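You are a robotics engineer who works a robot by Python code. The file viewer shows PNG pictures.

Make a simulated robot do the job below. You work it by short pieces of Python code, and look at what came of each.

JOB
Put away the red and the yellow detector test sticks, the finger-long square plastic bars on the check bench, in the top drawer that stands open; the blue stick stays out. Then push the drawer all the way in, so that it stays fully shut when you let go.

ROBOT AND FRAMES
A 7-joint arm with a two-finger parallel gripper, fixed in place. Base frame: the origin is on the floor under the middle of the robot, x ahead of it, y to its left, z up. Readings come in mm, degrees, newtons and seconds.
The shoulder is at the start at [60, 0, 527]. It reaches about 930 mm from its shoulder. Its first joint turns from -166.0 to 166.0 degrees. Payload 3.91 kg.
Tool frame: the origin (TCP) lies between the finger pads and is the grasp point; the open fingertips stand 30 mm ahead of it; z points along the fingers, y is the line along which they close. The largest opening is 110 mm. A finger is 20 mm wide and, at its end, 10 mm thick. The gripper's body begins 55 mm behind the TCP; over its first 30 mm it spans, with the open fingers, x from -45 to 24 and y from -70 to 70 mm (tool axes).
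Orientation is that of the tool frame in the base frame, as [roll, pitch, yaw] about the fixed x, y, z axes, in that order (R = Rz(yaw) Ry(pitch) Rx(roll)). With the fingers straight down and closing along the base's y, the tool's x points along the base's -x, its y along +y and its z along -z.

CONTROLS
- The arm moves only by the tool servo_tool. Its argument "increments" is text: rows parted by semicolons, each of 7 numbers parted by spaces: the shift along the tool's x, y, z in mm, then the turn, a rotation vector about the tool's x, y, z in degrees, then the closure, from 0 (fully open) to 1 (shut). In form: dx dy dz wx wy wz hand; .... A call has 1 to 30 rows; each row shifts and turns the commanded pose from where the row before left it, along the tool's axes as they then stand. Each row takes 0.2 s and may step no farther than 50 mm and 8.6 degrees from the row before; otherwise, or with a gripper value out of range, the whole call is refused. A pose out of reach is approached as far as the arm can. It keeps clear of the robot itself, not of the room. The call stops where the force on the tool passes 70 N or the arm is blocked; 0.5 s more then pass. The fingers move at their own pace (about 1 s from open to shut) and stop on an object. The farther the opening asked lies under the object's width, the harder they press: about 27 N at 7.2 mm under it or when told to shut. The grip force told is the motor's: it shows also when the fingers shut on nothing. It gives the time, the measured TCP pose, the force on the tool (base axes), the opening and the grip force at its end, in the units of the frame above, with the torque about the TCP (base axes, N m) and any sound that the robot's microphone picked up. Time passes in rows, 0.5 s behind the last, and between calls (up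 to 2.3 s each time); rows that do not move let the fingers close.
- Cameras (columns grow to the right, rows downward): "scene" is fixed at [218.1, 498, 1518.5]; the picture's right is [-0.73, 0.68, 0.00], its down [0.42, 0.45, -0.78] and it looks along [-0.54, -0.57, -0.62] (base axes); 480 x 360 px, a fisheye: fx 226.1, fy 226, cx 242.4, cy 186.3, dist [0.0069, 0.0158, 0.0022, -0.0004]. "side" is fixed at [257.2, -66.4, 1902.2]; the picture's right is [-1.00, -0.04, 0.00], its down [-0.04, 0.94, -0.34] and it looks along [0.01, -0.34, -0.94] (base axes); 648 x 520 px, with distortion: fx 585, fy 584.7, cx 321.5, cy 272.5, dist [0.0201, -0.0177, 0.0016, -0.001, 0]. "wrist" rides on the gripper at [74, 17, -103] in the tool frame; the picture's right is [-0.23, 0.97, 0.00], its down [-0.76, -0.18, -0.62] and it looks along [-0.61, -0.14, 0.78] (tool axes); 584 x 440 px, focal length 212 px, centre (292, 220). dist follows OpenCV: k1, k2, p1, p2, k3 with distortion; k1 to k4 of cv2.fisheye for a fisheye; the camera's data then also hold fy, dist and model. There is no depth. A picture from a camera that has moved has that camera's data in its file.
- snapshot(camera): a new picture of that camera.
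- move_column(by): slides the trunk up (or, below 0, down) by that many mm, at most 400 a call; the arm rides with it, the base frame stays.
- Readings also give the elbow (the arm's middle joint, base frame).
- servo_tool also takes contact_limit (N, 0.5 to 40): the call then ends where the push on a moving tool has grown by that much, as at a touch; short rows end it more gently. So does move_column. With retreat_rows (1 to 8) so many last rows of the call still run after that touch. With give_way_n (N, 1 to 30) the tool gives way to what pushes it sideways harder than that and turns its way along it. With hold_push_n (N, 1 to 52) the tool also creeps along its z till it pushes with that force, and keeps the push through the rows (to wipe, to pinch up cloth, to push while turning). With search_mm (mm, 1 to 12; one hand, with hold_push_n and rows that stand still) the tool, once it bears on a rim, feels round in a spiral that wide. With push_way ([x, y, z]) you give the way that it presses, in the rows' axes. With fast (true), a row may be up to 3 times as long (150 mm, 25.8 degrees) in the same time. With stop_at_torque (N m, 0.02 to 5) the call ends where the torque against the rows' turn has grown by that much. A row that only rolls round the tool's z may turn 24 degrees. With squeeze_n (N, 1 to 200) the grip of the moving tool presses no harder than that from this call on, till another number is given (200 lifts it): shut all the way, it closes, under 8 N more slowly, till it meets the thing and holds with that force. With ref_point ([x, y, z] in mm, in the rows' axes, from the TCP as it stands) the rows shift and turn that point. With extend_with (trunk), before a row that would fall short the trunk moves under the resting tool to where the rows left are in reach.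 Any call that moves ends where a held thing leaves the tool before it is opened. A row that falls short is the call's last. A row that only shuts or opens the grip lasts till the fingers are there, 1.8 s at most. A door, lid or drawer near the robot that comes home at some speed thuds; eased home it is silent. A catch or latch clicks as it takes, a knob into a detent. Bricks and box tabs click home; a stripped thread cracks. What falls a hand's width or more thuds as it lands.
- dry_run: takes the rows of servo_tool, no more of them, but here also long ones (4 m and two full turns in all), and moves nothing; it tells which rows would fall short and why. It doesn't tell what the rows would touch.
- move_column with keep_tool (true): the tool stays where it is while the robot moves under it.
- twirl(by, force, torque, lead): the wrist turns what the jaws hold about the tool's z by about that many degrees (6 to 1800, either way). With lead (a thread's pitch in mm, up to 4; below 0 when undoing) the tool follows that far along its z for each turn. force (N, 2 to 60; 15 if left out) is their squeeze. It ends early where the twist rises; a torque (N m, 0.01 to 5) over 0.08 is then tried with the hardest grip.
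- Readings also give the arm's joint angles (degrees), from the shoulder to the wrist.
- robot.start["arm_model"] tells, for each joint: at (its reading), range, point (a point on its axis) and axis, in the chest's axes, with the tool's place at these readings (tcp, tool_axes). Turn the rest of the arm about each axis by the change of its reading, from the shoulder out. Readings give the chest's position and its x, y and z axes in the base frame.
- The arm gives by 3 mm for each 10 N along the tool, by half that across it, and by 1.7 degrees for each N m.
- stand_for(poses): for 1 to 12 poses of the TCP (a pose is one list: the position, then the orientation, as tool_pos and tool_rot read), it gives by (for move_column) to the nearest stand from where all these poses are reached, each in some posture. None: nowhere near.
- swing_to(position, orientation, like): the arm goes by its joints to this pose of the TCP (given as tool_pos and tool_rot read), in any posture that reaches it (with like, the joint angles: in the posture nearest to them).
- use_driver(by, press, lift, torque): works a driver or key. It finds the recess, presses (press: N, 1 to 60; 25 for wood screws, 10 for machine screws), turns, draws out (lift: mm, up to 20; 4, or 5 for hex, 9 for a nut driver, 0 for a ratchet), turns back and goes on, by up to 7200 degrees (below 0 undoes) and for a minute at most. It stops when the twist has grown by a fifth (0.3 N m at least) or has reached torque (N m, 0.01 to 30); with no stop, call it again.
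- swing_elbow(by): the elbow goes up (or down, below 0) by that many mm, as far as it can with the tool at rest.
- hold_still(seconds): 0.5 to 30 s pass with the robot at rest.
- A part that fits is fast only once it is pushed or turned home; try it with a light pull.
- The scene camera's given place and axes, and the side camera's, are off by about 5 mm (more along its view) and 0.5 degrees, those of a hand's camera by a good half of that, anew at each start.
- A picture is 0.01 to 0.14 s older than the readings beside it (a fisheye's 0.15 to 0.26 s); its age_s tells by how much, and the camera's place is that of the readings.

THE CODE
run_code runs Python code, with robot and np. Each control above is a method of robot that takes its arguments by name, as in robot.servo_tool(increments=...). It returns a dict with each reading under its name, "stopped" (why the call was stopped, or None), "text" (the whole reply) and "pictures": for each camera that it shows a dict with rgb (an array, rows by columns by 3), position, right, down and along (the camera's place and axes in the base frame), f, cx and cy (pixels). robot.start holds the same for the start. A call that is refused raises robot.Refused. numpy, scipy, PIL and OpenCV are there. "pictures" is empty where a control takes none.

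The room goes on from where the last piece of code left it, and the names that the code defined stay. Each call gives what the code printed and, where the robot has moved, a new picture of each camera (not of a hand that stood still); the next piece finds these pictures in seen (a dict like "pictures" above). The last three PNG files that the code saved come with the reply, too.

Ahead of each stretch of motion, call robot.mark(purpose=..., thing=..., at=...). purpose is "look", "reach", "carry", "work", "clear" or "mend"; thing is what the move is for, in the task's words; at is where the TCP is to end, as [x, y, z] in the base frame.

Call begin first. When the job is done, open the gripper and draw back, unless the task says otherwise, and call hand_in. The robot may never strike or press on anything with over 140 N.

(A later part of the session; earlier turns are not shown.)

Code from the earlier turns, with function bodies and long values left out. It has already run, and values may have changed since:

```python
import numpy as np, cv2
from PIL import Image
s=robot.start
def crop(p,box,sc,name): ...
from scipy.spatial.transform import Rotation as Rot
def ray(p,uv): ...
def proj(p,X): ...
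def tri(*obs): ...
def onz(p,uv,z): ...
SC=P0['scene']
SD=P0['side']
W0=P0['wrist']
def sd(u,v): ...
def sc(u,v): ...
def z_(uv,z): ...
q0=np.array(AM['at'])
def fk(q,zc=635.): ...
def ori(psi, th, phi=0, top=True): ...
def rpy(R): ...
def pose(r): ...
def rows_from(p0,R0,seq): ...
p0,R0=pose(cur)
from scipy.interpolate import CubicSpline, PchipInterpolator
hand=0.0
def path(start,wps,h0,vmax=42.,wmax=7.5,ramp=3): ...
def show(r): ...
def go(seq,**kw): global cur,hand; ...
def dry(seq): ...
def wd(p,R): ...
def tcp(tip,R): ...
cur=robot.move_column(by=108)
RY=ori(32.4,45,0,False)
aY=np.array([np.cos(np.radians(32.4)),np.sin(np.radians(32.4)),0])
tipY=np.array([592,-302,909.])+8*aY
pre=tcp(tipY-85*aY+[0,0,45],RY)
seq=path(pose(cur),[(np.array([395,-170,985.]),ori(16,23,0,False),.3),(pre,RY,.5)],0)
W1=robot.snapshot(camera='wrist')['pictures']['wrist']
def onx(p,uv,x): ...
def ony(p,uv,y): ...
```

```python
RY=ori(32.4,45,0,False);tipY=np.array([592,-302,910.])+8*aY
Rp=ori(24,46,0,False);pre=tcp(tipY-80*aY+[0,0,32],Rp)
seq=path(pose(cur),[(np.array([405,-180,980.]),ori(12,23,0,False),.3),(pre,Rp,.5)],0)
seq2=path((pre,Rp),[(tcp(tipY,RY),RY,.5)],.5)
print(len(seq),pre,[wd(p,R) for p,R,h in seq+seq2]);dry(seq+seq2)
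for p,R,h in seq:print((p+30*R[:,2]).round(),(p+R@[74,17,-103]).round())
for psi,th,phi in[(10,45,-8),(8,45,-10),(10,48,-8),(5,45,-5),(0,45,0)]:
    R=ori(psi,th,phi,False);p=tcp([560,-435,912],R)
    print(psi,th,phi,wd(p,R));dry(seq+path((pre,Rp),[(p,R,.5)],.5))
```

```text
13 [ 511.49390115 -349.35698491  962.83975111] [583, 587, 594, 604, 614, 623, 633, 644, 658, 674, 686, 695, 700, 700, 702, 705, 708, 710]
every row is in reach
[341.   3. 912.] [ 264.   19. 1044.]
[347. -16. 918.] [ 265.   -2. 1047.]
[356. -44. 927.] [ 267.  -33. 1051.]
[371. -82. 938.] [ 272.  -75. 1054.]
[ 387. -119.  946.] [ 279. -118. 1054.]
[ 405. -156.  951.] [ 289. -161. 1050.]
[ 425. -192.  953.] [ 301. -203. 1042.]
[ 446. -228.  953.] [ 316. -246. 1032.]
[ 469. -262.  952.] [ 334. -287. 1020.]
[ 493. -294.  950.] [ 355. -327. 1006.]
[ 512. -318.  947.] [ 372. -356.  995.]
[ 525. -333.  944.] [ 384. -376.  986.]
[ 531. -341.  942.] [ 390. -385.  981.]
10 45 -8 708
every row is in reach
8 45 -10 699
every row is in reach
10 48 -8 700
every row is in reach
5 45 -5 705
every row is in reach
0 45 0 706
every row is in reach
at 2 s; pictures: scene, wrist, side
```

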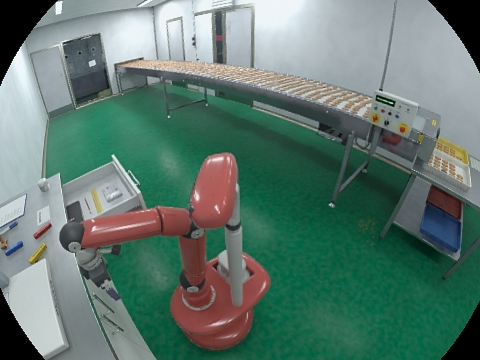

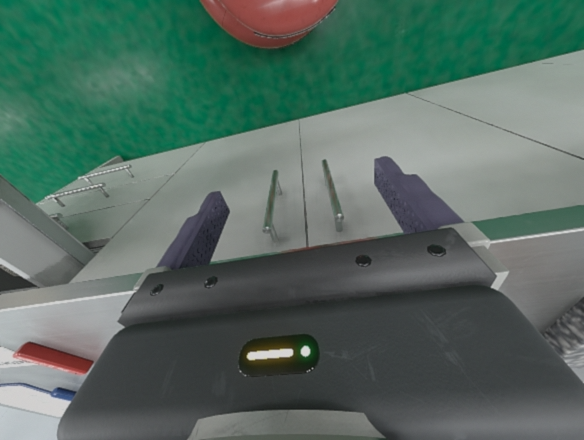

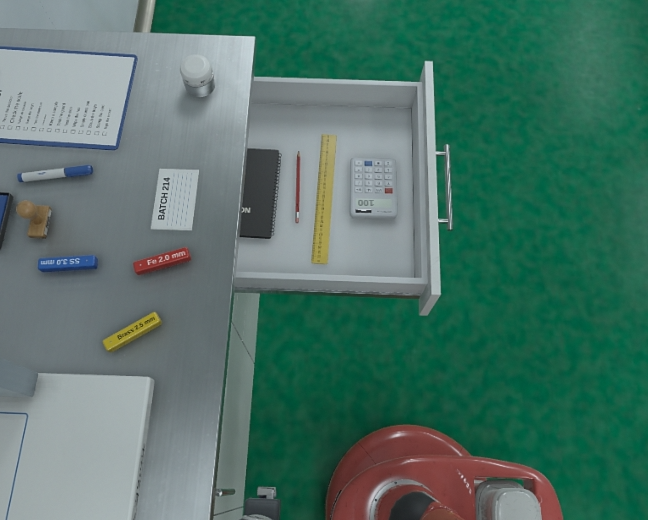

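```python
robot.mark(purpose='reach',thing='yellow test stick',at=tcp(tipY,RY).round().tolist())
r=go(seq)
W2=robot.snapshot(camera='wrist')['pictures']['wrist'];S2=robot.snapshot(camera='side')['pictures']['side']
crop(W2,(150,120,450,320),4,'a.png')
crop(S2,(80,230,330,430),4,'b.png')
```

```text
clock: 5.5
tool_pos: [512.4, -350.9, 963.8]
tool_rot: [179.8, 46.3, -156.0]
force: [1.0, 0.3, 0.9]
ft_torque: [-0.01, 0.0, -0.02]
gripper_width: 55.5
grip_force: 0.0
joint angles: [51.8, 27.7, -1.4, 41.7, 45.7, 95.2, -66.2]
elbow: [190.2, -162.4, 948.2]
joints allow a turn about the tool's z of: [240.0, -110.0]
trunk travel left (down, up): [-190.0, 0.0]
chest position: [0.8, -0.3, 634.4]
chest axes: [[1.0, 0.0, -0.0015], [0.0, 1.0, 0.0012], [0.0015, -0.0012, 1.0]]
at 6 s; pictures: scene, wrist, side, a.png, b.png
```

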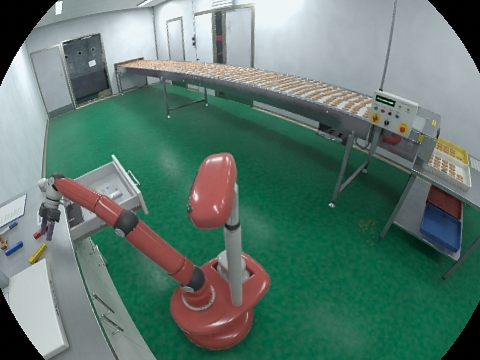

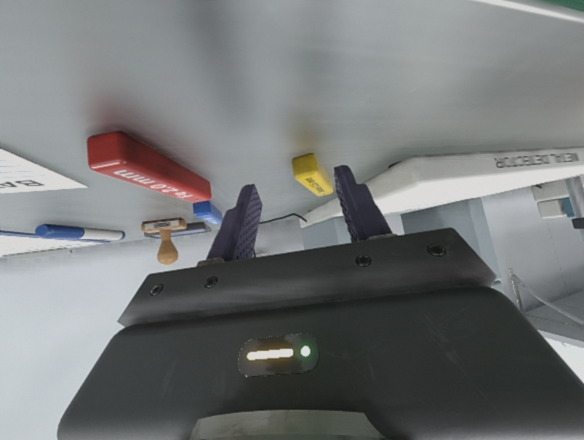

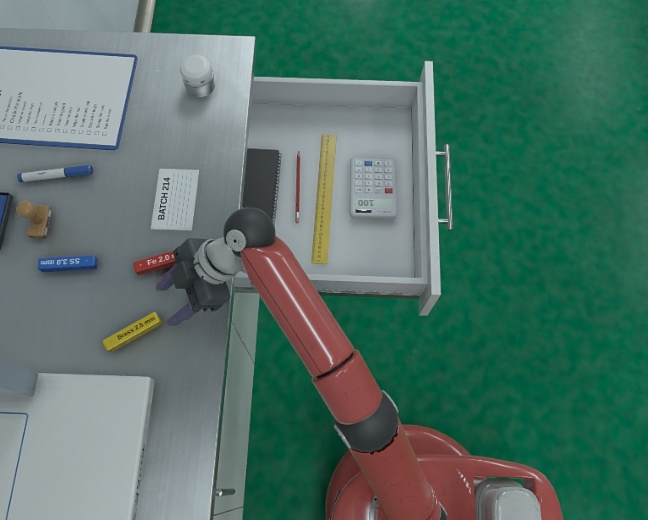

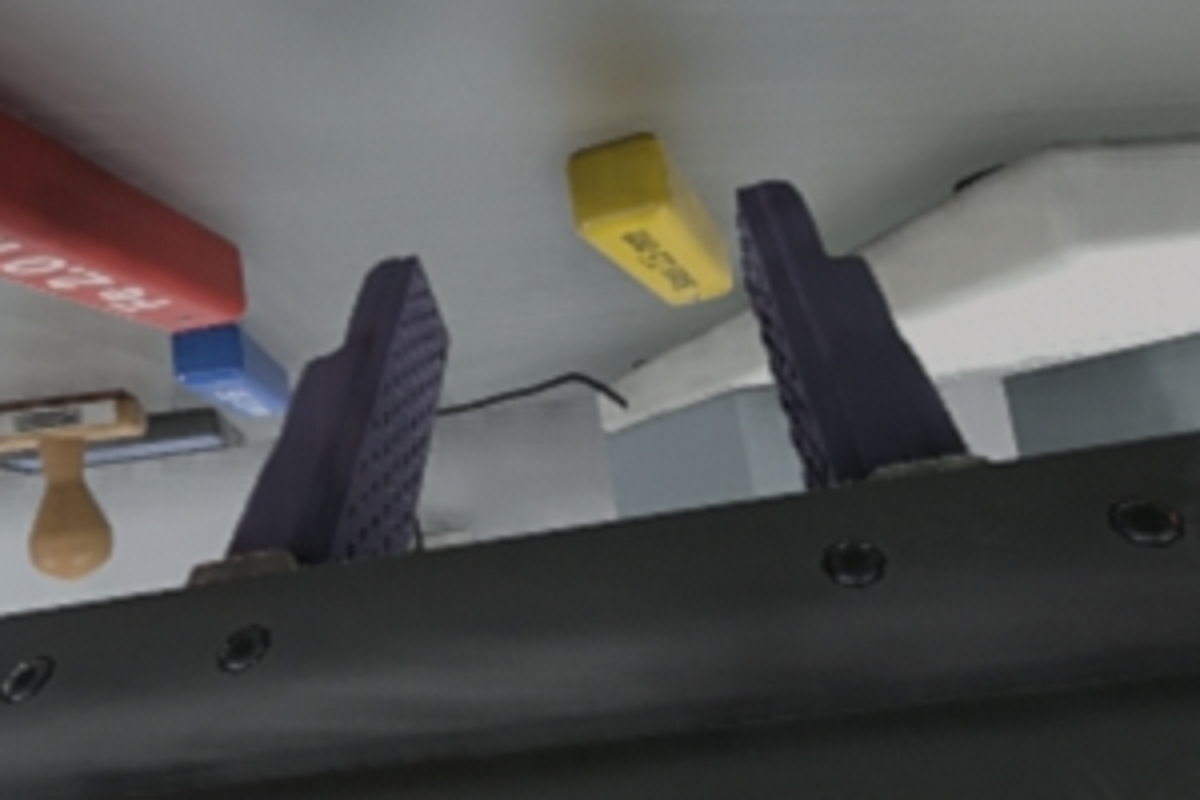

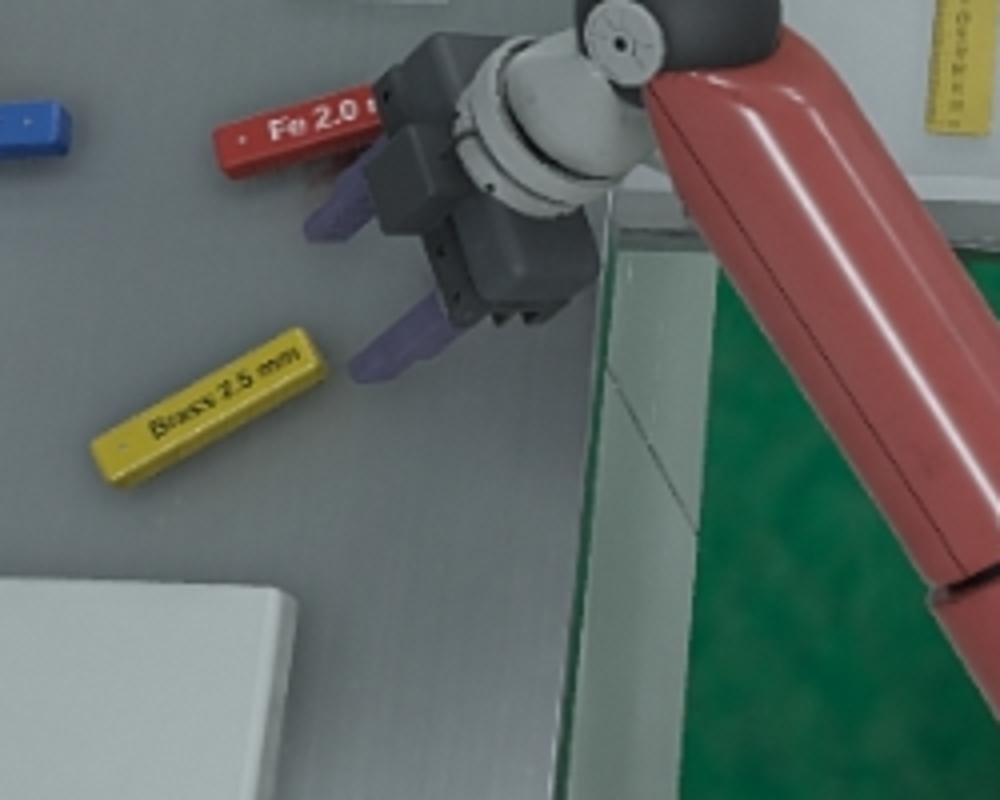

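```python
import itertools
def box(c,R,lo,hi):
    V=[np.array(c)+R@np.array(v) for v in itertools.product(*zip(lo,hi))]
    return [(V[i],V[j]) for i in range(8) for j in range(i) if bin(i^j).count('1')==1]
def Rz(a):return Rot.from_euler('z',a,degrees=True).as_matrix()
def stick(c,a,L=100,w=20):return box(c,Rz(a),[-L/2,-w/2,-w/2],[L/2,w/2,w/2])
def fingers(r):
    p,R=pose(r);g=r['gripper_width']/2
    return box(p,R,[-10,g,-30],[10,g+10,30])+box(p,R,[-10,-g-10,-30],[10,-g,30])
def over(p,bx,k,lines,name):
    im=cv2.resize(p['rgb'][bx[1]:bx[3],bx[0]:bx[2]],None,fx=k,fy=k,interpolation=cv2.INTER_CUBIC)
    for a,b in lines:
        u=(proj(p,[a,b])-bx[:2]+.5)*k
        cv2.line(im,tuple(u[0].astype(int).tolist()),tuple(u[1].astype(int).tolist()),(0,255,255),1,cv2.LINE_AA)
    Image.fromarray(im).save(name)
L=fingers(cur)+stick([592,-302,911],32.4)+stick([559,-435,911],18.8)
over(W2,(70,110,390,260),4,L,'a.png');over(S2,(80,230,260,370),6,L,'b.png');over(W1,(0,320,120,400),8,L,'c.png')
```

```text
at 6 s; pictures: a.png, b.png, c.png
```

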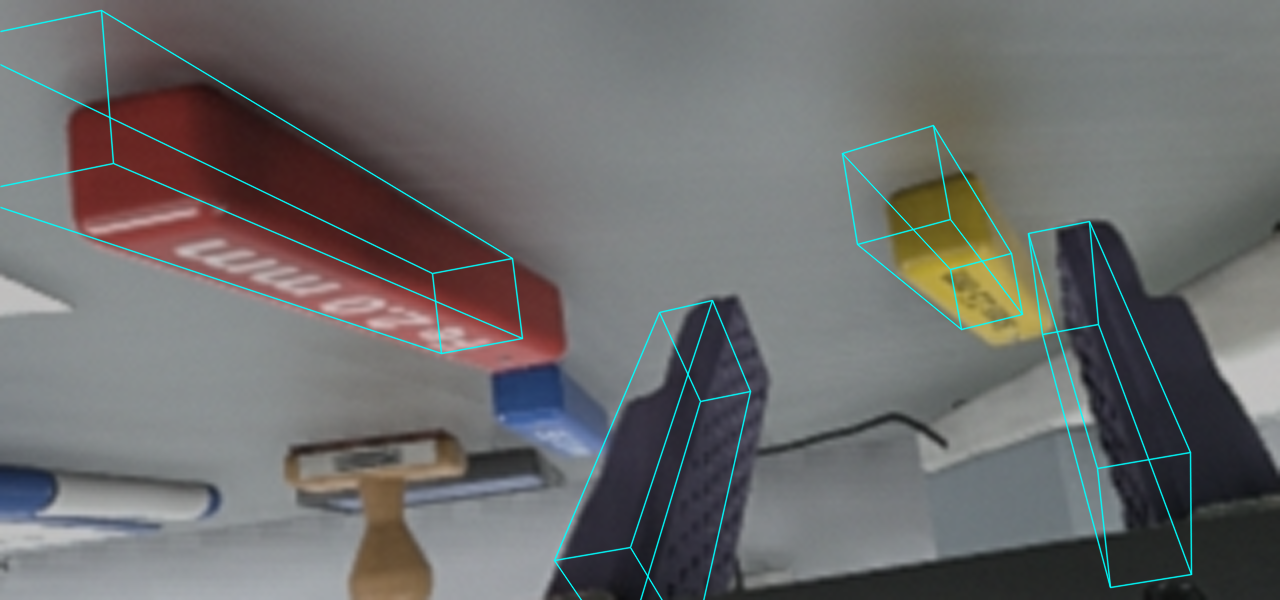

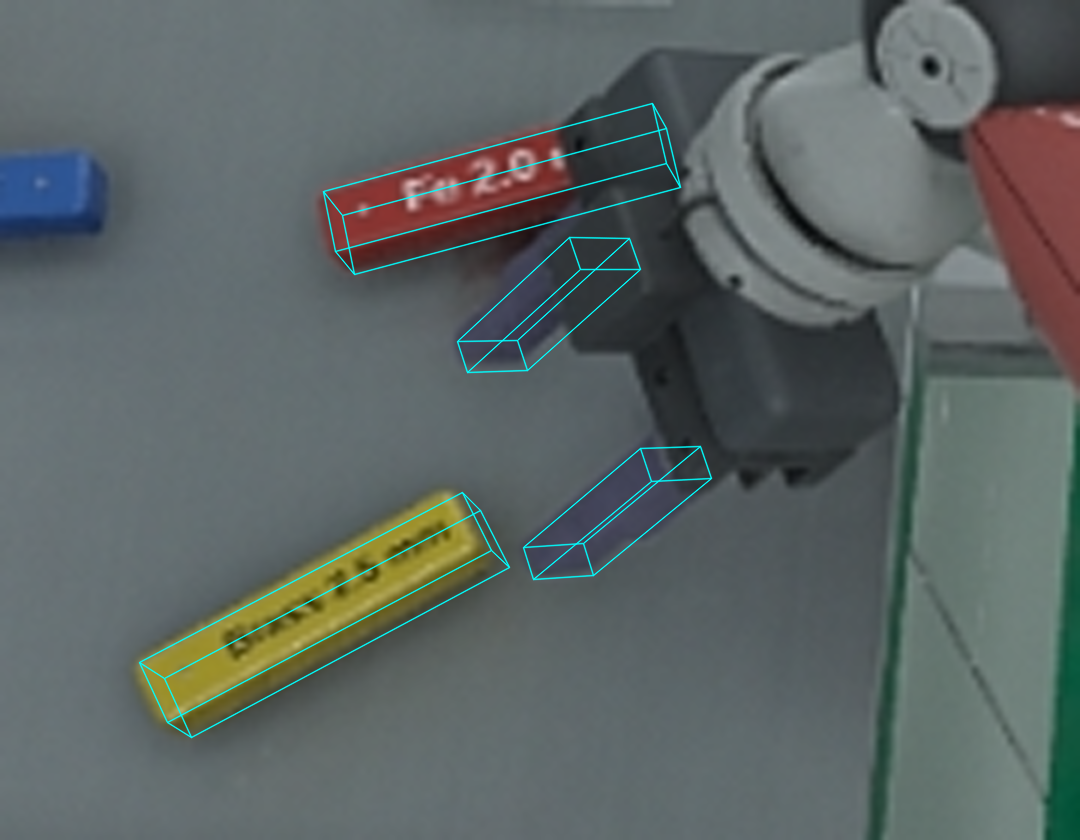

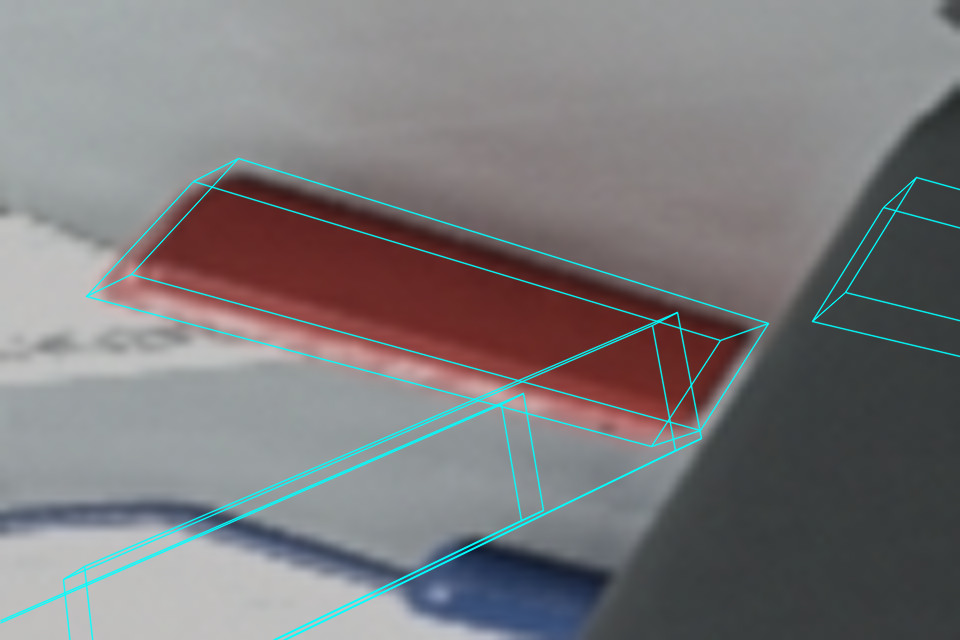

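```python
crop(W2,(225,150,385,230),8,'a.png')
crop(W0,(180,140,420,240),5,'b.png')
crop(S2,(145,265,205,335),14,'c.png')
p,R=pose(cur);print(R.T@(W2['position']-p),R.T@W2['along'],R.T@W2['right'])
p,R=pose(s);print(R.T@(W0['position']-p),R.T@W0['along'],R.T@W0['right'])
print(fk(cur['joint angles'],634.4))
r2=cur
```

```text
[  74.45955357   19.20012391 -101.58882874] [-0.60742583 -0.14178562  0.78147926] [-2.26359615e-01  9.74096685e-01  7.23319209e-04]
[  75.7   17.8 -101. ] [-0.6063 -0.1433  0.7822] [-0.2268  0.9739  0.0025]
(array([ 510.50947675, -350.92488402,  963.8173943 ]), array([[-0.63083953, -0.40847555,  0.65969031],
       [-0.28042337,  0.91276743,  0.29701997],
       [-0.72346723,  0.00238007, -0.69035501]]), array([[ 5.99000000e+01, -5.00000000e-01,  4.67100000e+02],
       [ 5.98077260e+01, -6.90086156e-01,  6.34600016e+02],
       [ 9.20341778e+01, -4.18721062e+01,  7.34050290e+02],
       [ 1.87374380e+02, -1.64962207e+02,  9.48321154e+02],
       [ 2.42206398e+02, -2.36540700e+02,  1.02273687e+03],
       [ 3.75279779e+02, -4.11857082e+02,  1.10532816e+03],
       [ 4.21435242e+02, -3.91041728e+02,  1.05699180e+03]]))
at 6 s; pictures: a.png, b.png, c.png
```

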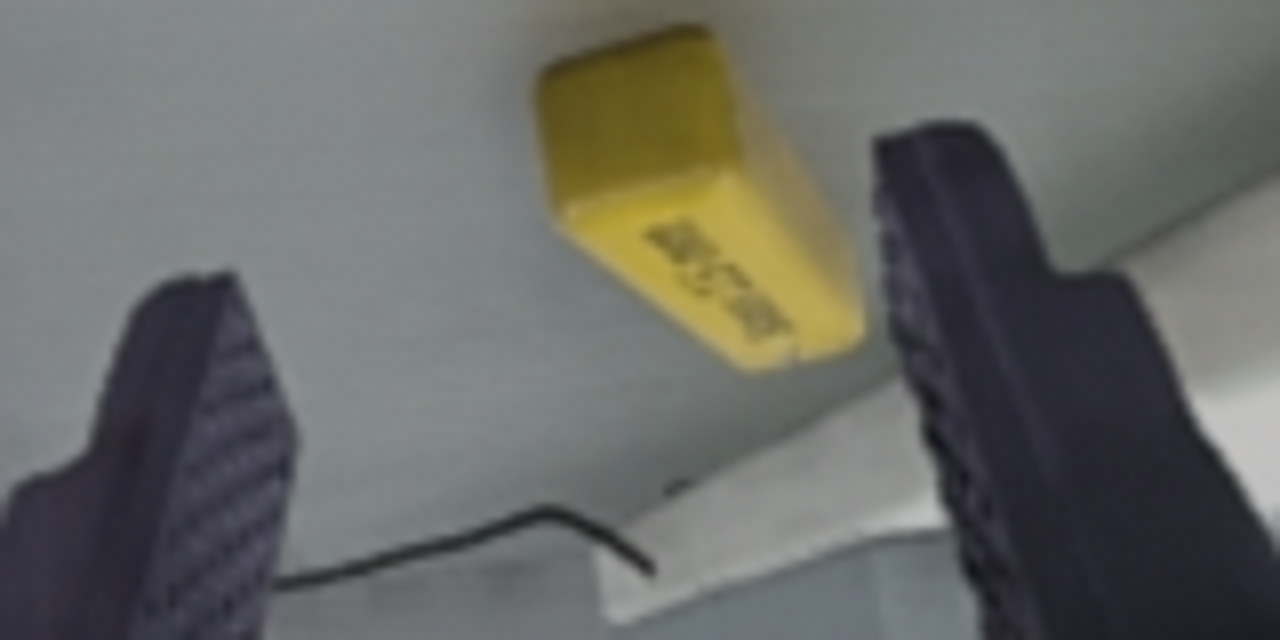

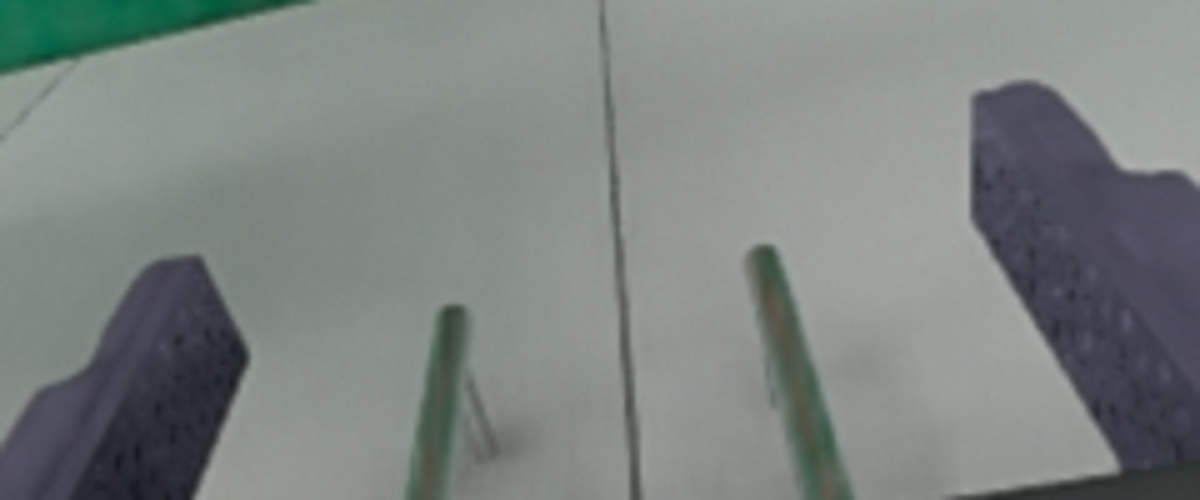

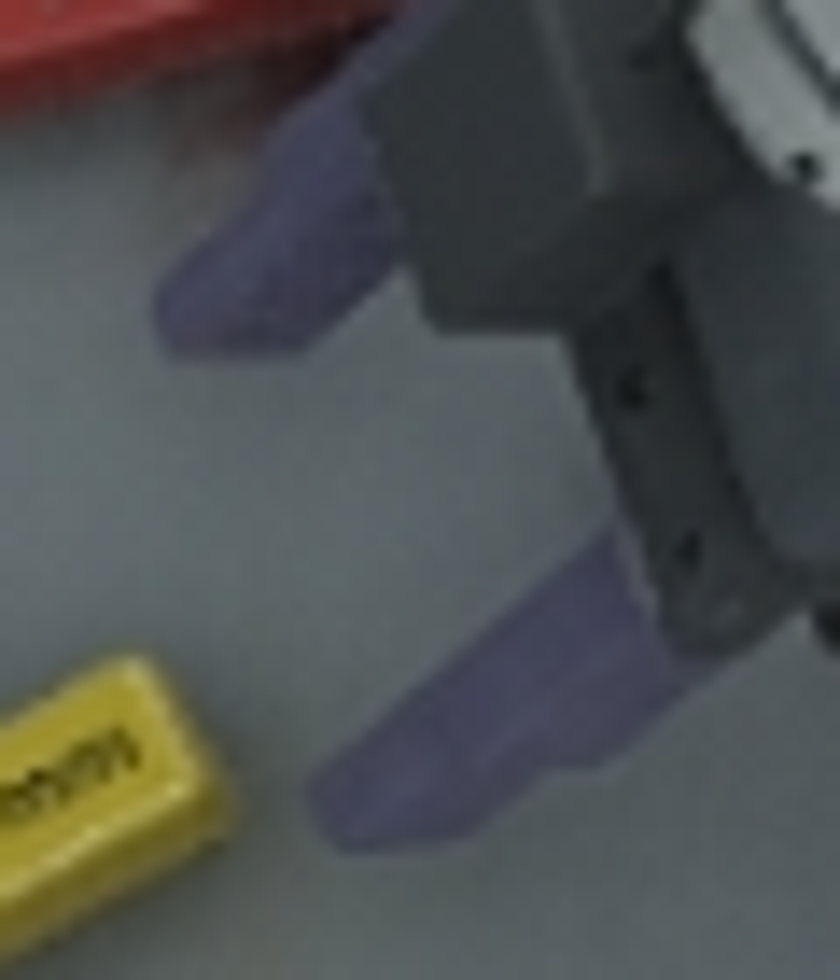

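```python
from scipy.optimize import least_squares
def px(u,v,x0,y0,k):return np.array([x0+(u+.5)/k-.5,y0+(v+.5)/k-.5])
def adj(p,d):
    B=np.array([p['right'],p['down'],p['along']]).T;q=dict(p)
    q['position']=p['position']+B@d[:3];B=B@Rot.from_rotvec(np.radians(d[3:6])).as_matrix()
    q['right'],q['down'],q['along']=B.T
    if 'dist' not in p:q['cx']=p['cx']-.5;q['cy']=p['cy']-.5
    return q
ang=np.linspace(0,2*np.pi,32,endpoint=False);DIRS=np.stack([np.cos(ang),np.sin(ang)],1)
def sil(p,bx,col,k=6,frac=.5):
    im=cv2.resize(p['rgb'][bx[1]:bx[3],bx[0]:bx[2]],None,fx=k,fy=k,interpolation=cv2.INTER_CUBIC).astype(float)
    r,g,b=im[...,0],im[...,1],im[...,2]
    f={'r':r-g,'y':(r+g)/2-b,'b':b-r}[col]/(r+g+b+30)
    hi=np.percentile(f,93);lo=np.percentile(f,25)
    m=(f>lo+frac*(hi-lo)).astype(np.uint8);m=cv2.morphologyEx(m,cv2.MORPH_OPEN,np.ones((5,5)))
    n,lab,st,_=cv2.connectedComponentsWithStats(m);i=1+st[1:,4].argmax();yy,xx=np.nonzero(lab==i)
    P=np.stack([bx[0]+(xx+.5)/k-.5,bx[1]+(yy+.5)/k-.5],1);return (P@DIRS.T).max(0)
sph=Rot.random(150,random_state=0).apply([0,0,1.])
def msil(p,c,a,L,w,rr=2.2):
    V=np.array(list(itertools.product([-L/2+rr,L/2-rr],[-w/2+rr,w/2-rr],[-w/2+rr,w/2-rr])))@Rz(a).T+c
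    return (proj(p,(V[:,None]+rr*sph[None]).reshape(-1,3))@DIRS.T).max(0)
obsS=[('w',W2,0,sil(W2,(280,140,336,205),'y',frac=.55)),('w',W2,1,sil(W2,(75,115,220,210),'r',frac=.55)),('w',W1,1,sil(W1,(5,330,100,385),'r',frac=.55)),
      ('s',SD,0,sil(SD,(95,303,168,358),'y')),('s',SD,1,sil(SD,(125,240,200,283),'r'))]
def fp(r,x,sg):
    p,R=pose(r);return p+R@[x,sg*r['gripper_width']/2,30]
obsP=[('w',W2,fp(r2,10,-1),px(232,268,225,150,8)),('w',W2,fp(r2,-10,-1),px(301,435,225,150,8)),('w',W2,fp(r2,10,1),px(872,137,225,150,8)),
 ('w',W0,fp(s,10,-1),px(200,254,180,140,5)),('w',W0,fp(s,-10,-1),px(251,356,180,140,5)),('w',W0,fp(s,10,1),px(972,94,180,140,5)),('w',W0,fp(s,-10,1),px(970,216,180,140,5)),
 ('s',S2,fp(r2,-10,-1),px(168,359,145,265,14)),('s',S2,fp(r2,10,-1),px(303,356,145,265,14)),('s',S2,fp(r2,-10,1),px(303,783,145,265,14))]
def res(x):
    D={'w':x[:6],'s':x[6:12]};zt,Ls,w=x[12:15];st=x[15:21].reshape(2,3);o=[]
    for c,p,i,sp in obsS:o+=list((msil(adj(p,D[c]),np.r_[st[i,:2],zt+w/2],st[i,2],Ls,w)-sp)/1.5)
    for c,p,X,uv in obsP:o+=list((proj(adj(p,D[c]),X)[0]-uv)/.8)
    return np.r_[o,x[:6]/[3,3,3,.35,.35,.35],x[6:12]/[5,5,8,.5,.5,.5]]
x0=np.r_[np.zeros(12),902,100,20,592,-302,32.4,559,-435,18.8]
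f=least_squares(res,x0,diff_step=None,x_scale=1.);X=f.x
print(X.round(2),f.cost,np.sqrt(np.diag(np.linalg.inv(f.jac.T@f.jac))).round(1));print(res(X)[-32:].round(1))
DW,DS=X[:6],X[6:12]
L=fingers(cur)+stick([*X[15:17],X[12]+X[14]/2],X[17],X[13],X[14])+stick([*X[18:20],X[12]+X[14]/2],X[20],X[13],X[14])
over(adj(W2,DW),(70,110,390,260),4,L,'a.png');over(adj(S2,DS),(80,230,260,370),6,L,'b.png')
```

```text
[-1.7900e+00  2.1300e+00 -2.4800e+00 -4.0000e-02 -5.3000e-01 -4.4000e-01
 -2.5600e+00  9.4000e-01  1.1170e+01 -1.3000e-01  1.0000e-01  2.5000e-01
  9.1208e+02  9.5920e+01  1.7960e+01  5.8953e+02 -2.9935e+02  3.3290e+01
  5.5557e+02 -4.2942e+02  2.0060e+01] 43.832342418390674 [0.5 0.6 0.6 0.2 0.1 0.1 4.4 4.3 5.8 0.2 0.2 0.3 0.5 0.8 0.3 1.  0.6 0.5
 1.1 0.6 0.6]
[-1.  -2.1 -0.9  0.1 -3.6 -1.8  0.9 -0.   1.7  1.2  1.4  0.3  1.5  2.7
 -0.6  0.5 -0.1  0.4 -0.7 -0.5 -0.6  0.7 -0.8 -0.1 -1.5 -1.3 -0.5  0.2
  1.4 -0.3  0.2  0.5]
at 6 s; pictures: a.png, b.png
```

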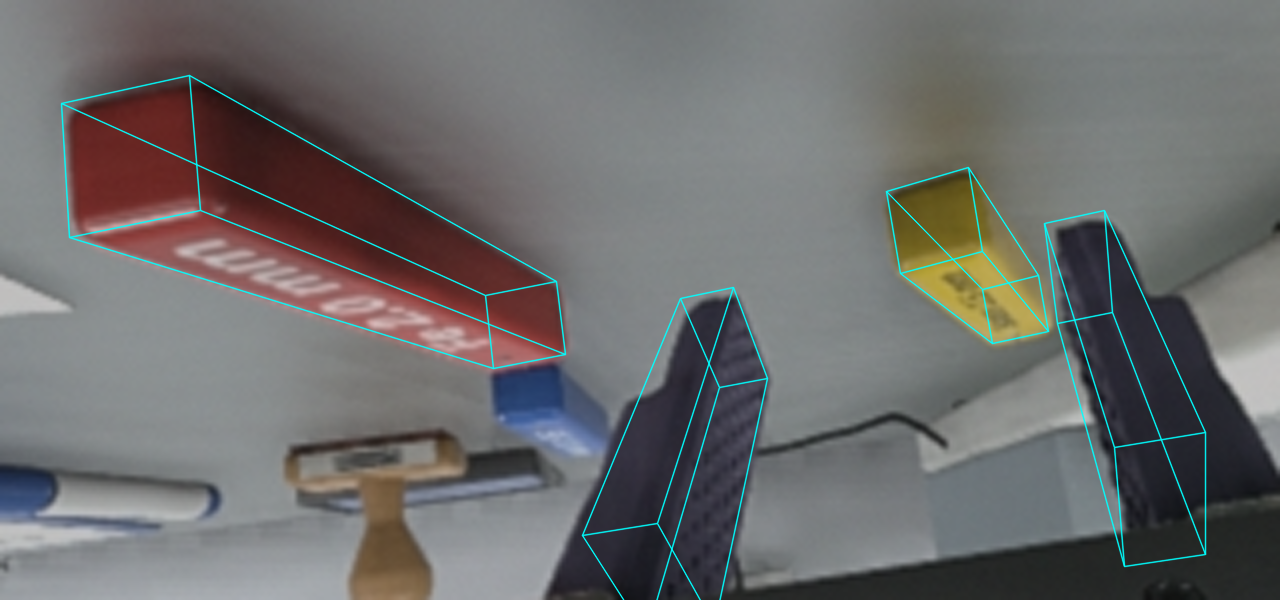

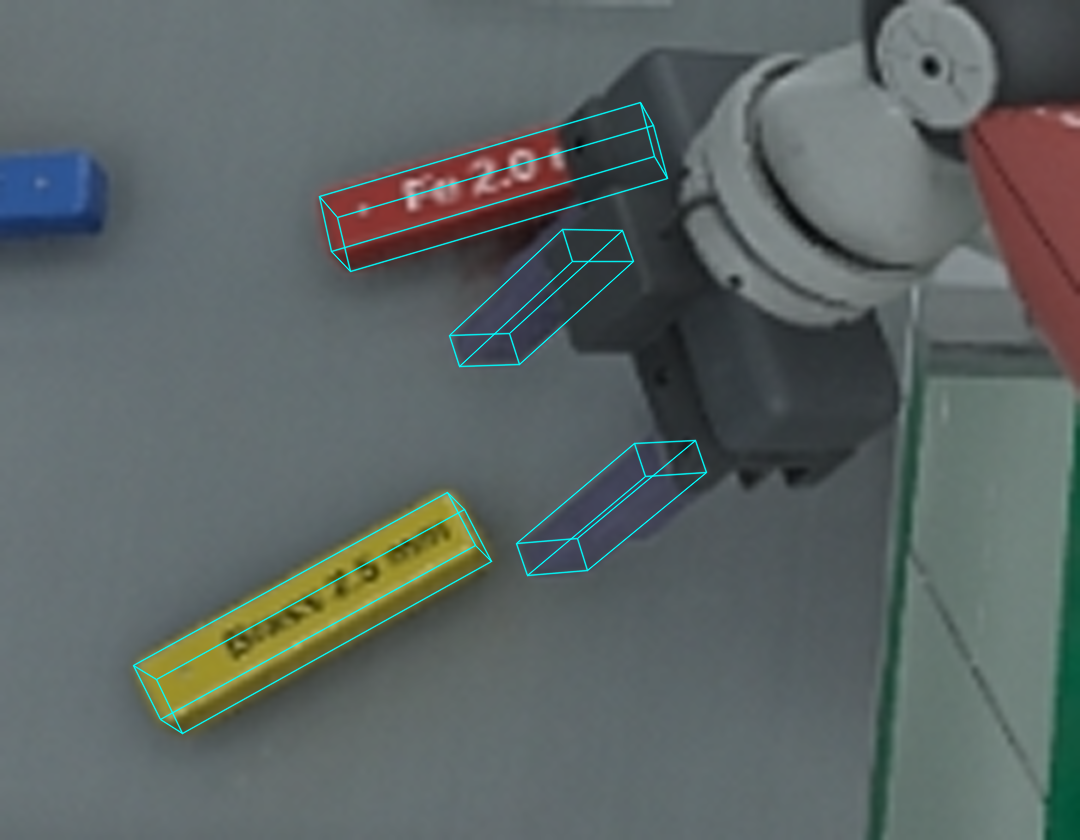

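```python
crop(W2,(0,130,200,280),6,'a.png')
crop(W2,(464,0,584,60),8,'b.png')
crop(SD,(0,140,220,260),6,'c.png')
for u,v0,v1 in[(5,300,318),(60,295,312),(120,292,306),(500,232,246),(575,222,236)]:
    g=W1['rgb'][v0:v1,u].astype(float).mean(1);v=v0+g.argmax();print(u,v,onx(adj(W1,DW),(u,v),430))
for u,v0,v1 in[(5,410,430),(45,410,430)]:
    g=W0['rgb'][v0:v1,u].astype(float).mean(1);v=v0+g.argmax();print(u,v,onx(adj(W0,DW),(u,v),430))
for u in(510,545,580):
    g=W2['rgb'][0:35,u].astype(float).mean(1);v=g.argmax();print(u,v,onx(adj(W2,DW),(u,v),430),g.round())
for uv in[(510,73),(468,570),(420,1030)]:print(onz(adj(SD,DS),sd(*uv)[1],910))
```

```text
5 310 [ 430.  -384.5  910.9]
60 302 [ 430.  -299.5  910. ]
120 293 [ 430.  -215.5  908.7]
500 240 [430.  174.5 907.1]
575 230 [430.  230.1 907.4]
5 420 [ 430.  -239.6  906.7]
45 418 [ 430.  -201.1  906.3]
510 3 [ 430.  -286.7  913.5] [133. 156. 181. 187. 187. 186. 186. 170. 147. 134. 130. 130. 131. 129.
 129. 129. 128. 128. 129. 129. 130. 130. 129. 129. 129. 128. 127. 127.
 125. 127. 126. 127. 127. 127. 129.]
545 12 [ 430.  -268.2  914.2] [ 78.  86.  94. 103. 110. 114. 119. 125. 136. 153. 178. 186. 187. 186.
 173. 147. 132. 126. 127. 126. 126. 126. 125. 125. 125. 126. 125. 125.
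 124. 125. 124. 123. 123. 122. 122.]
580 20 [ 430.  -246.8  914.5] [ 67.  73.  68.  67.  68.  69.  71.  72.  75.  70.  79.  99. 115. 122.
 126. 130. 137. 146. 159. 173. 177. 162. 142. 129. 122. 119. 120. 118.
 119. 120. 120. 119. 119. 120. 119.]
[ 430.5 -938.9  910. ]
[ 426.8 -392.8  910. ]
[430.3 -17.8 910. ]
at 6 s; pictures: a.png, b.png, c.png
```

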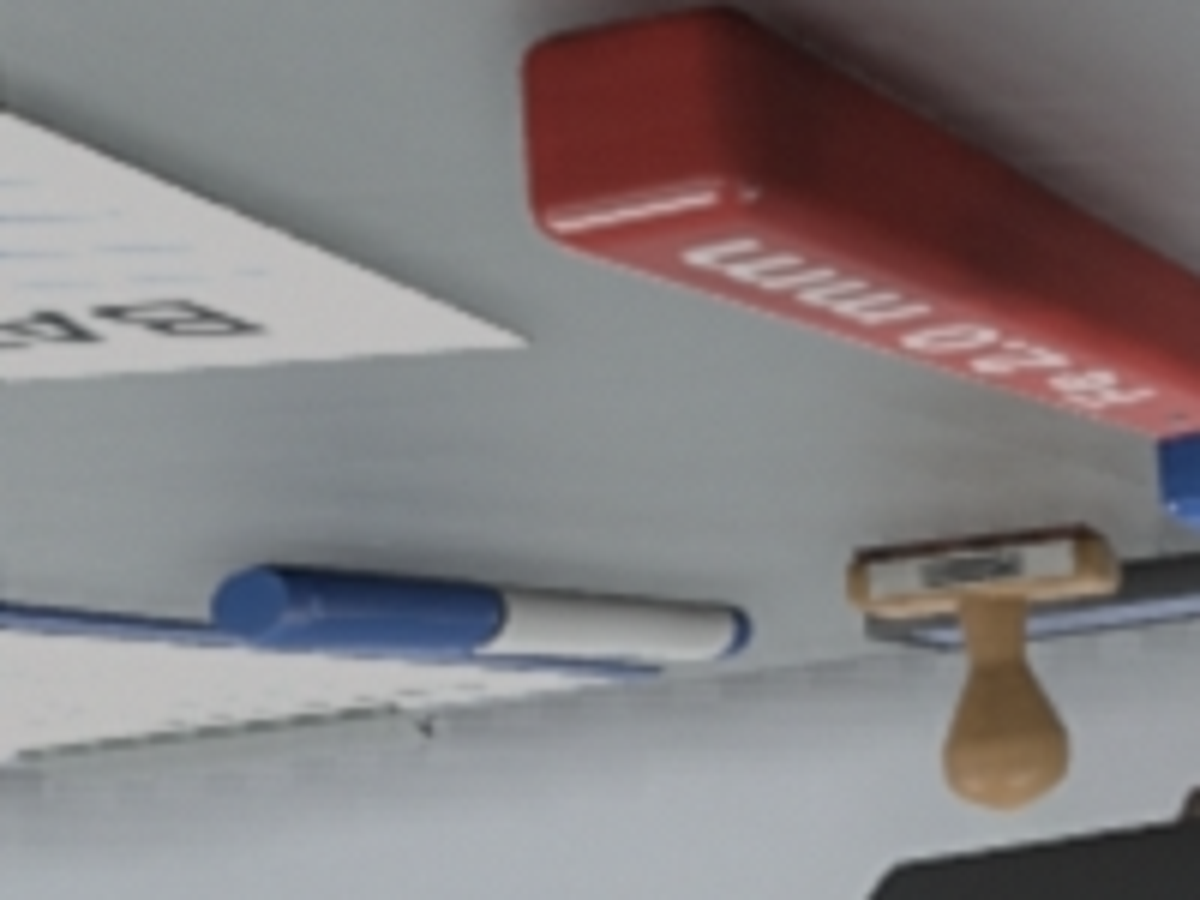

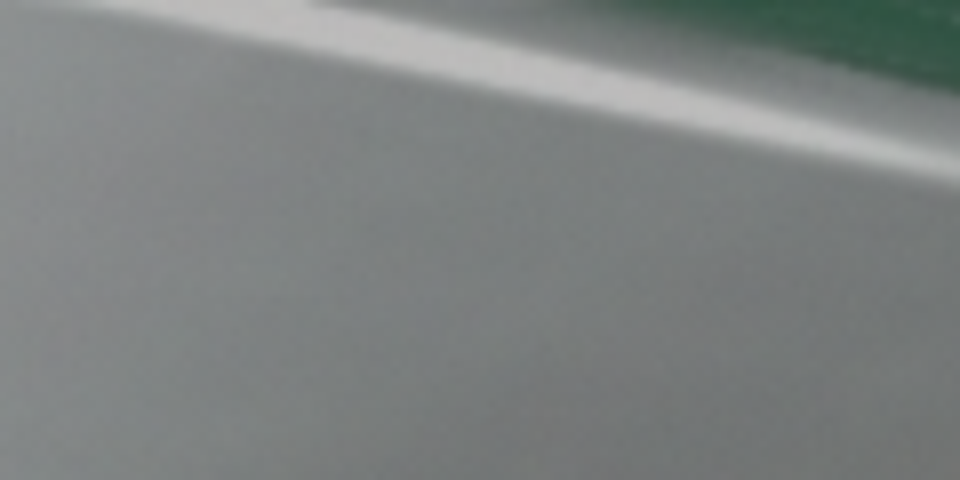

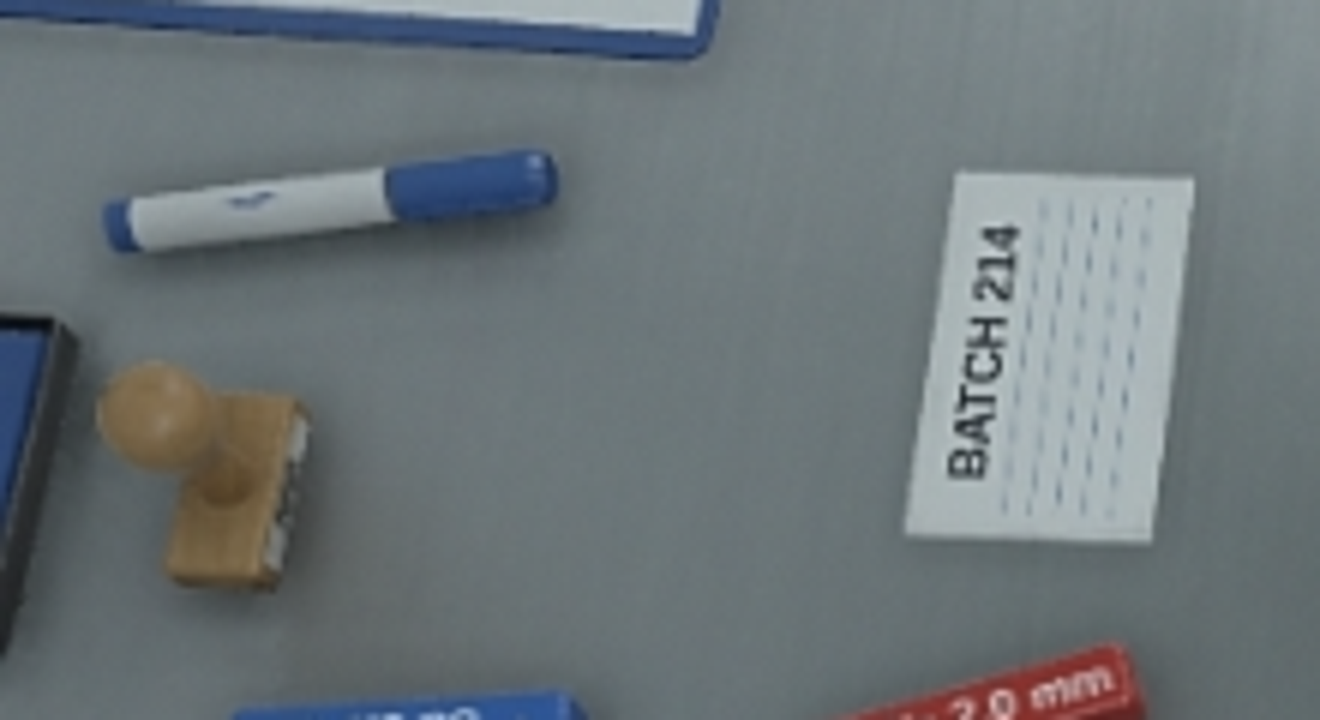

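```python
free=[[('w',W2,px(530,346,0,130,6)),('s',SD,px(905,534,0,140,6)),('c',)+sc(188,428)],
 [('s',SD,px(1195,179,0,140,6)),('c',)+sc(245,326)],[('s',SD,px(955,172,0,140,6)),('c',)+sc(186,360)],[('s',)+sd(510,73),('c',)+sc(298,164)],
 [('w',W2,px(1007,748,0,130,6)),('s',SD,px(154,415,0,140,6))],[('w',W2,px(250,607,0,130,6)),('s',SD,px(555,176,0,140,6))]]
for a,b in[((857,123),(563,73)),((871,588),(697,262)),((848,630),(735,368)),((894,290),(646,151)),((901,459),(698,222)),((658,270),(466,247)),((558,299),(395,305)),((597,303),(425,290)),((595,445),(455,368)),((778,381),(583,246)),((737,326),(538,239)),((273,111),(133,270)),((236,298),(122,373))]:
    free.append([('s',)+sd(*a),('c',)+sc(*b)])
F0=np.array([tri(*[(p,uv) for c,p,uv in o])[0] for o in free])
edge=[('w',W1,uv) for uv in[(5,310),(60,302),(120,293),(500,240),(575,230)]]+[('w',W0,uv) for uv in[(5,420.3),(45,418.7)]]+[('w',W2,uv) for uv in[(510,4),(545,12),(580,19.8)]]
fing=[(c,p,rr,x,sg,o[3]) for (c,p,rr,x,sg),o in zip([('w',W2,r2,1,-1),('w',W2,r2,-1,-1),('w',W2,r2,1,1),('w',W0,s,1,-1),('w',W0,s,-1,-1),('w',W0,s,1,1),('w',W0,s,-1,1),('s',S2,r2,-1,-1),('s',S2,r2,1,-1),('s',S2,r2,-1,1)],obsP)]
def res2(x):
    D={'w':x[:6],'s':x[6:12],'c':x[21:27]};zt,Ls,w=x[12:15];st=x[15:21].reshape(2,3);o=[]
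    xe,ye,fw,ft,fg=x[27:32];N={id(W0):x[32:35],id(W1):x[35:38],id(W2):x[38:41]};F=x[41:].reshape(-1,3)
    def A(c,p):return adj(p,D[c]+(np.r_[N[id(p)],0,0,0] if c=='w' else 0))
    for c,p,i,sp in obsS:o+=list((msil(A(c,p),np.r_[st[i,:2],zt+w/2],st[i,2],Ls,w)-sp)/2.5)
    for c,p,rr,xx,sg,uv in fing:
        pp,R=pose(rr);o+=list((proj(A(c,p),pp+R@[xx*(10+fw),sg*(rr['gripper_width']/2+fg),30+ft])[0]-uv)/.7)
    for Xp,ob in zip(F,free):
        for c,p,uv in ob:o+=list((proj(A(c,p),Xp)[0]-uv)/.7)
    o+=list((F[:4,2]-zt-[.5,.5,.5,0])/.7)
    for c,p,uv in edge:
        oo,d=ray(A(c,p),uv);n=np.cross(d,[ye/1000,1,0]);o.append(n@(np.array([xe+1.5,0,zt-1])-oo)/np.linalg.norm(n)/1.)
    o.append((F[3,0]-xe-ye*F[3,1]/1000)/1.)
    return np.r_[o,x[:6]/[3,3,3,.35,.35,.35],x[6:12]/[5,5,8,.5,.5,.5],x[21:27]/[5,5,8,.5,.5,.5],fw/.7,ft/1.,fg/.7,x[32:41]/.8,ye/20]
f=least_squares(res2,np.r_[X,np.zeros(6),430,0,0,0,0,np.zeros(9),F0.ravel()],loss='soft_l1');X2=f.x
np.set_printoptions(suppress=True,linewidth=150)
print(X2[:41].round(2),f.cost,len(f.fun));print(np.sqrt(np.diag(np.linalg.inv(f.jac.T@f.jac)))[:41].round(1));print(X2[41:].reshape(-1,3).round(1))
DW,DS,DC=X2[:6],X2[6:12],X2[21:27]
```

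```text
[  -2.2     2.68   -5.25    0.     -0.31   -0.28    0.38    1.4    -2.5    -0.03    0.12    0.22  910.82   97.27   18.35  590.86 -299.27   33.48
  556.31 -431.72   20.17   -0.82    0.37    0.13    0.1    -0.32   -0.05  428.32   -1.37   -0.43   -0.28    1.06    0.42    0.86   -0.46    0.2
   -0.07    0.     -1.38   -0.42    0.21] 18.07017051813083 304
[1.1 1.2 1.2 0.2 0.2 0.1 4.3 4.4 5.3 0.3 0.2 0.2 1.  1.4 0.6 1.4 0.9 0.8 1.4 0.8 0.9 4.7 4.5 6.2 0.3 0.2 0.3 1.3 3.5 0.2 1.  0.3 0.8 0.7 0.8 0.8 0.7
 0.8 0.9 0.7 0.7]
[[ 589.1 -497.5  912.2]
 [ 513.4 -624.7  911.3]
 [ 590.3 -624.2  911.3]
 [ 429.6 -947.4  910.8]
 [ 793.5 -501.7  969.8]
 [ 713.  -613.   920.6]
 [  59.  -924.6  877.9]
 [  59.1 -400.7  879. ]
 [  57.5 -400.1  739. ]
 [  10.7 -764.1  807.6]
 [  11.9 -561.9  812.4]
 [ 266.9 -802.1  773.1]
 [ 377.4 -763.6  767.9]
 [ 333.6 -758.7  770.3]
 [ 327.3 -585.8  768.9]
 [ 134.4 -659.5  788. ]
 [ 178.3 -728.9  781.3]
 [ 672.9 -891.   907.8]
 [ 675.2 -664.2  911.4]]
at 6 s; pictures: none, as the robot has not moved
```

```python
SDa,SCa=adj(SD,DS),adj(SC,DC);W1a=adj(W1,DW)
def b4(u,v):return px(u,v,225,50,4)
for z in(850,855,860,865):
    print(z,'near in',onz(SDa,b4(50,888),z),onz(SDa,b4(783,911),z),'out',onz(SDa,b4(783,934),z),'far in',onz(SDa,b4(767,145),z),'| wrist out',onz(W1a,px(0,372,0,170,4),z),onz(W1a,px(115,436,0,170,4),z),onz(W1a,px(0,350,0,170,4),z))
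for z in(760,765,770):print(z,onz(SDa,b4(746,234),z))
for n,uv,z in[('calc',(503,668),772),('calc',(685,672),772),('ruler',(346,852),768),('ruler',(409,855),768),('pencil',(288,692),769),('nb',(182,754),767),('nb',(62,748),767),('nb spiral',(196,735),772)]:print(n,onz(SDa,b4(*uv),z))
I=np.eye(3);O=[0,0,0]
Ld=box(O,I,[83,-878,765],[450,-439,858])+box(O,I,[51,-922,739],[69,-402,879])+box(O,I,[428.5,-947,881],[800,400,911])
over(SDa,(225,50,475,330),4,Ld,'a.png');over(SCa,(50,140,160,250),9,Ld,'b.png');over(W1a,(0,170,146,340),6,Ld,'c.png')
```

```text
850 near in [ 431.7 -440.5  850. ] [  81. -442.  850.] out [  81.3 -430.3  850. ] far in [  80.8 -881.9  850. ] | wrist out [ 398.5 -437.9  850. ] [ 438.1 -434.3  850. ] [ 389.3 -425.2  850. ]
855 near in [ 430.9 -438.7  855. ] [  81.9 -440.2  855. ] out [  82.1 -428.6  855. ] far in [  81.7 -878.1  855. ] | wrist out [ 395. -426.  855.] [ 433.6 -422.6  855. ] [ 386.  -413.6  855. ]
860 near in [ 430.  -436.9  860. ] [  82.7 -438.4  860. ] out [  83.  -426.9  860. ] far in [  82.5 -874.2  860. ] | wrist out [ 391.5 -414.2  860. ] [ 429.1 -410.8  860. ] [ 382.7 -402.1  860. ]
865 near in [ 429.2 -435.1  865. ] [  83.5 -436.6  865. ] out [  83.8 -425.1  865. ] far in [  83.4 -870.3  865. ] | wrist out [ 388.  -402.3  865. ] [ 424.6 -399.   865. ] [ 379.5 -390.6  865. ]
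760 [  79.  -889.4  760. ]
765 [  79.8 -885.8  765. ]
770 [  80.6 -882.2  770. ]
calc [ 214.3 -601.8  772. ]
calc [ 117.4 -603.1  772. ]
ruler [ 293.5 -495.3  768. ]
ruler [ 260.8 -494.9  768. ]
pencil [ 328.3 -584.9  769. ]
nb [ 382.4 -547.8  767. ]
nb [ 445.9 -548.8  767. ]
nb spiral [ 375.2 -556.8  772. ]
at 6 s; pictures: a.png, b.png, c.png
```

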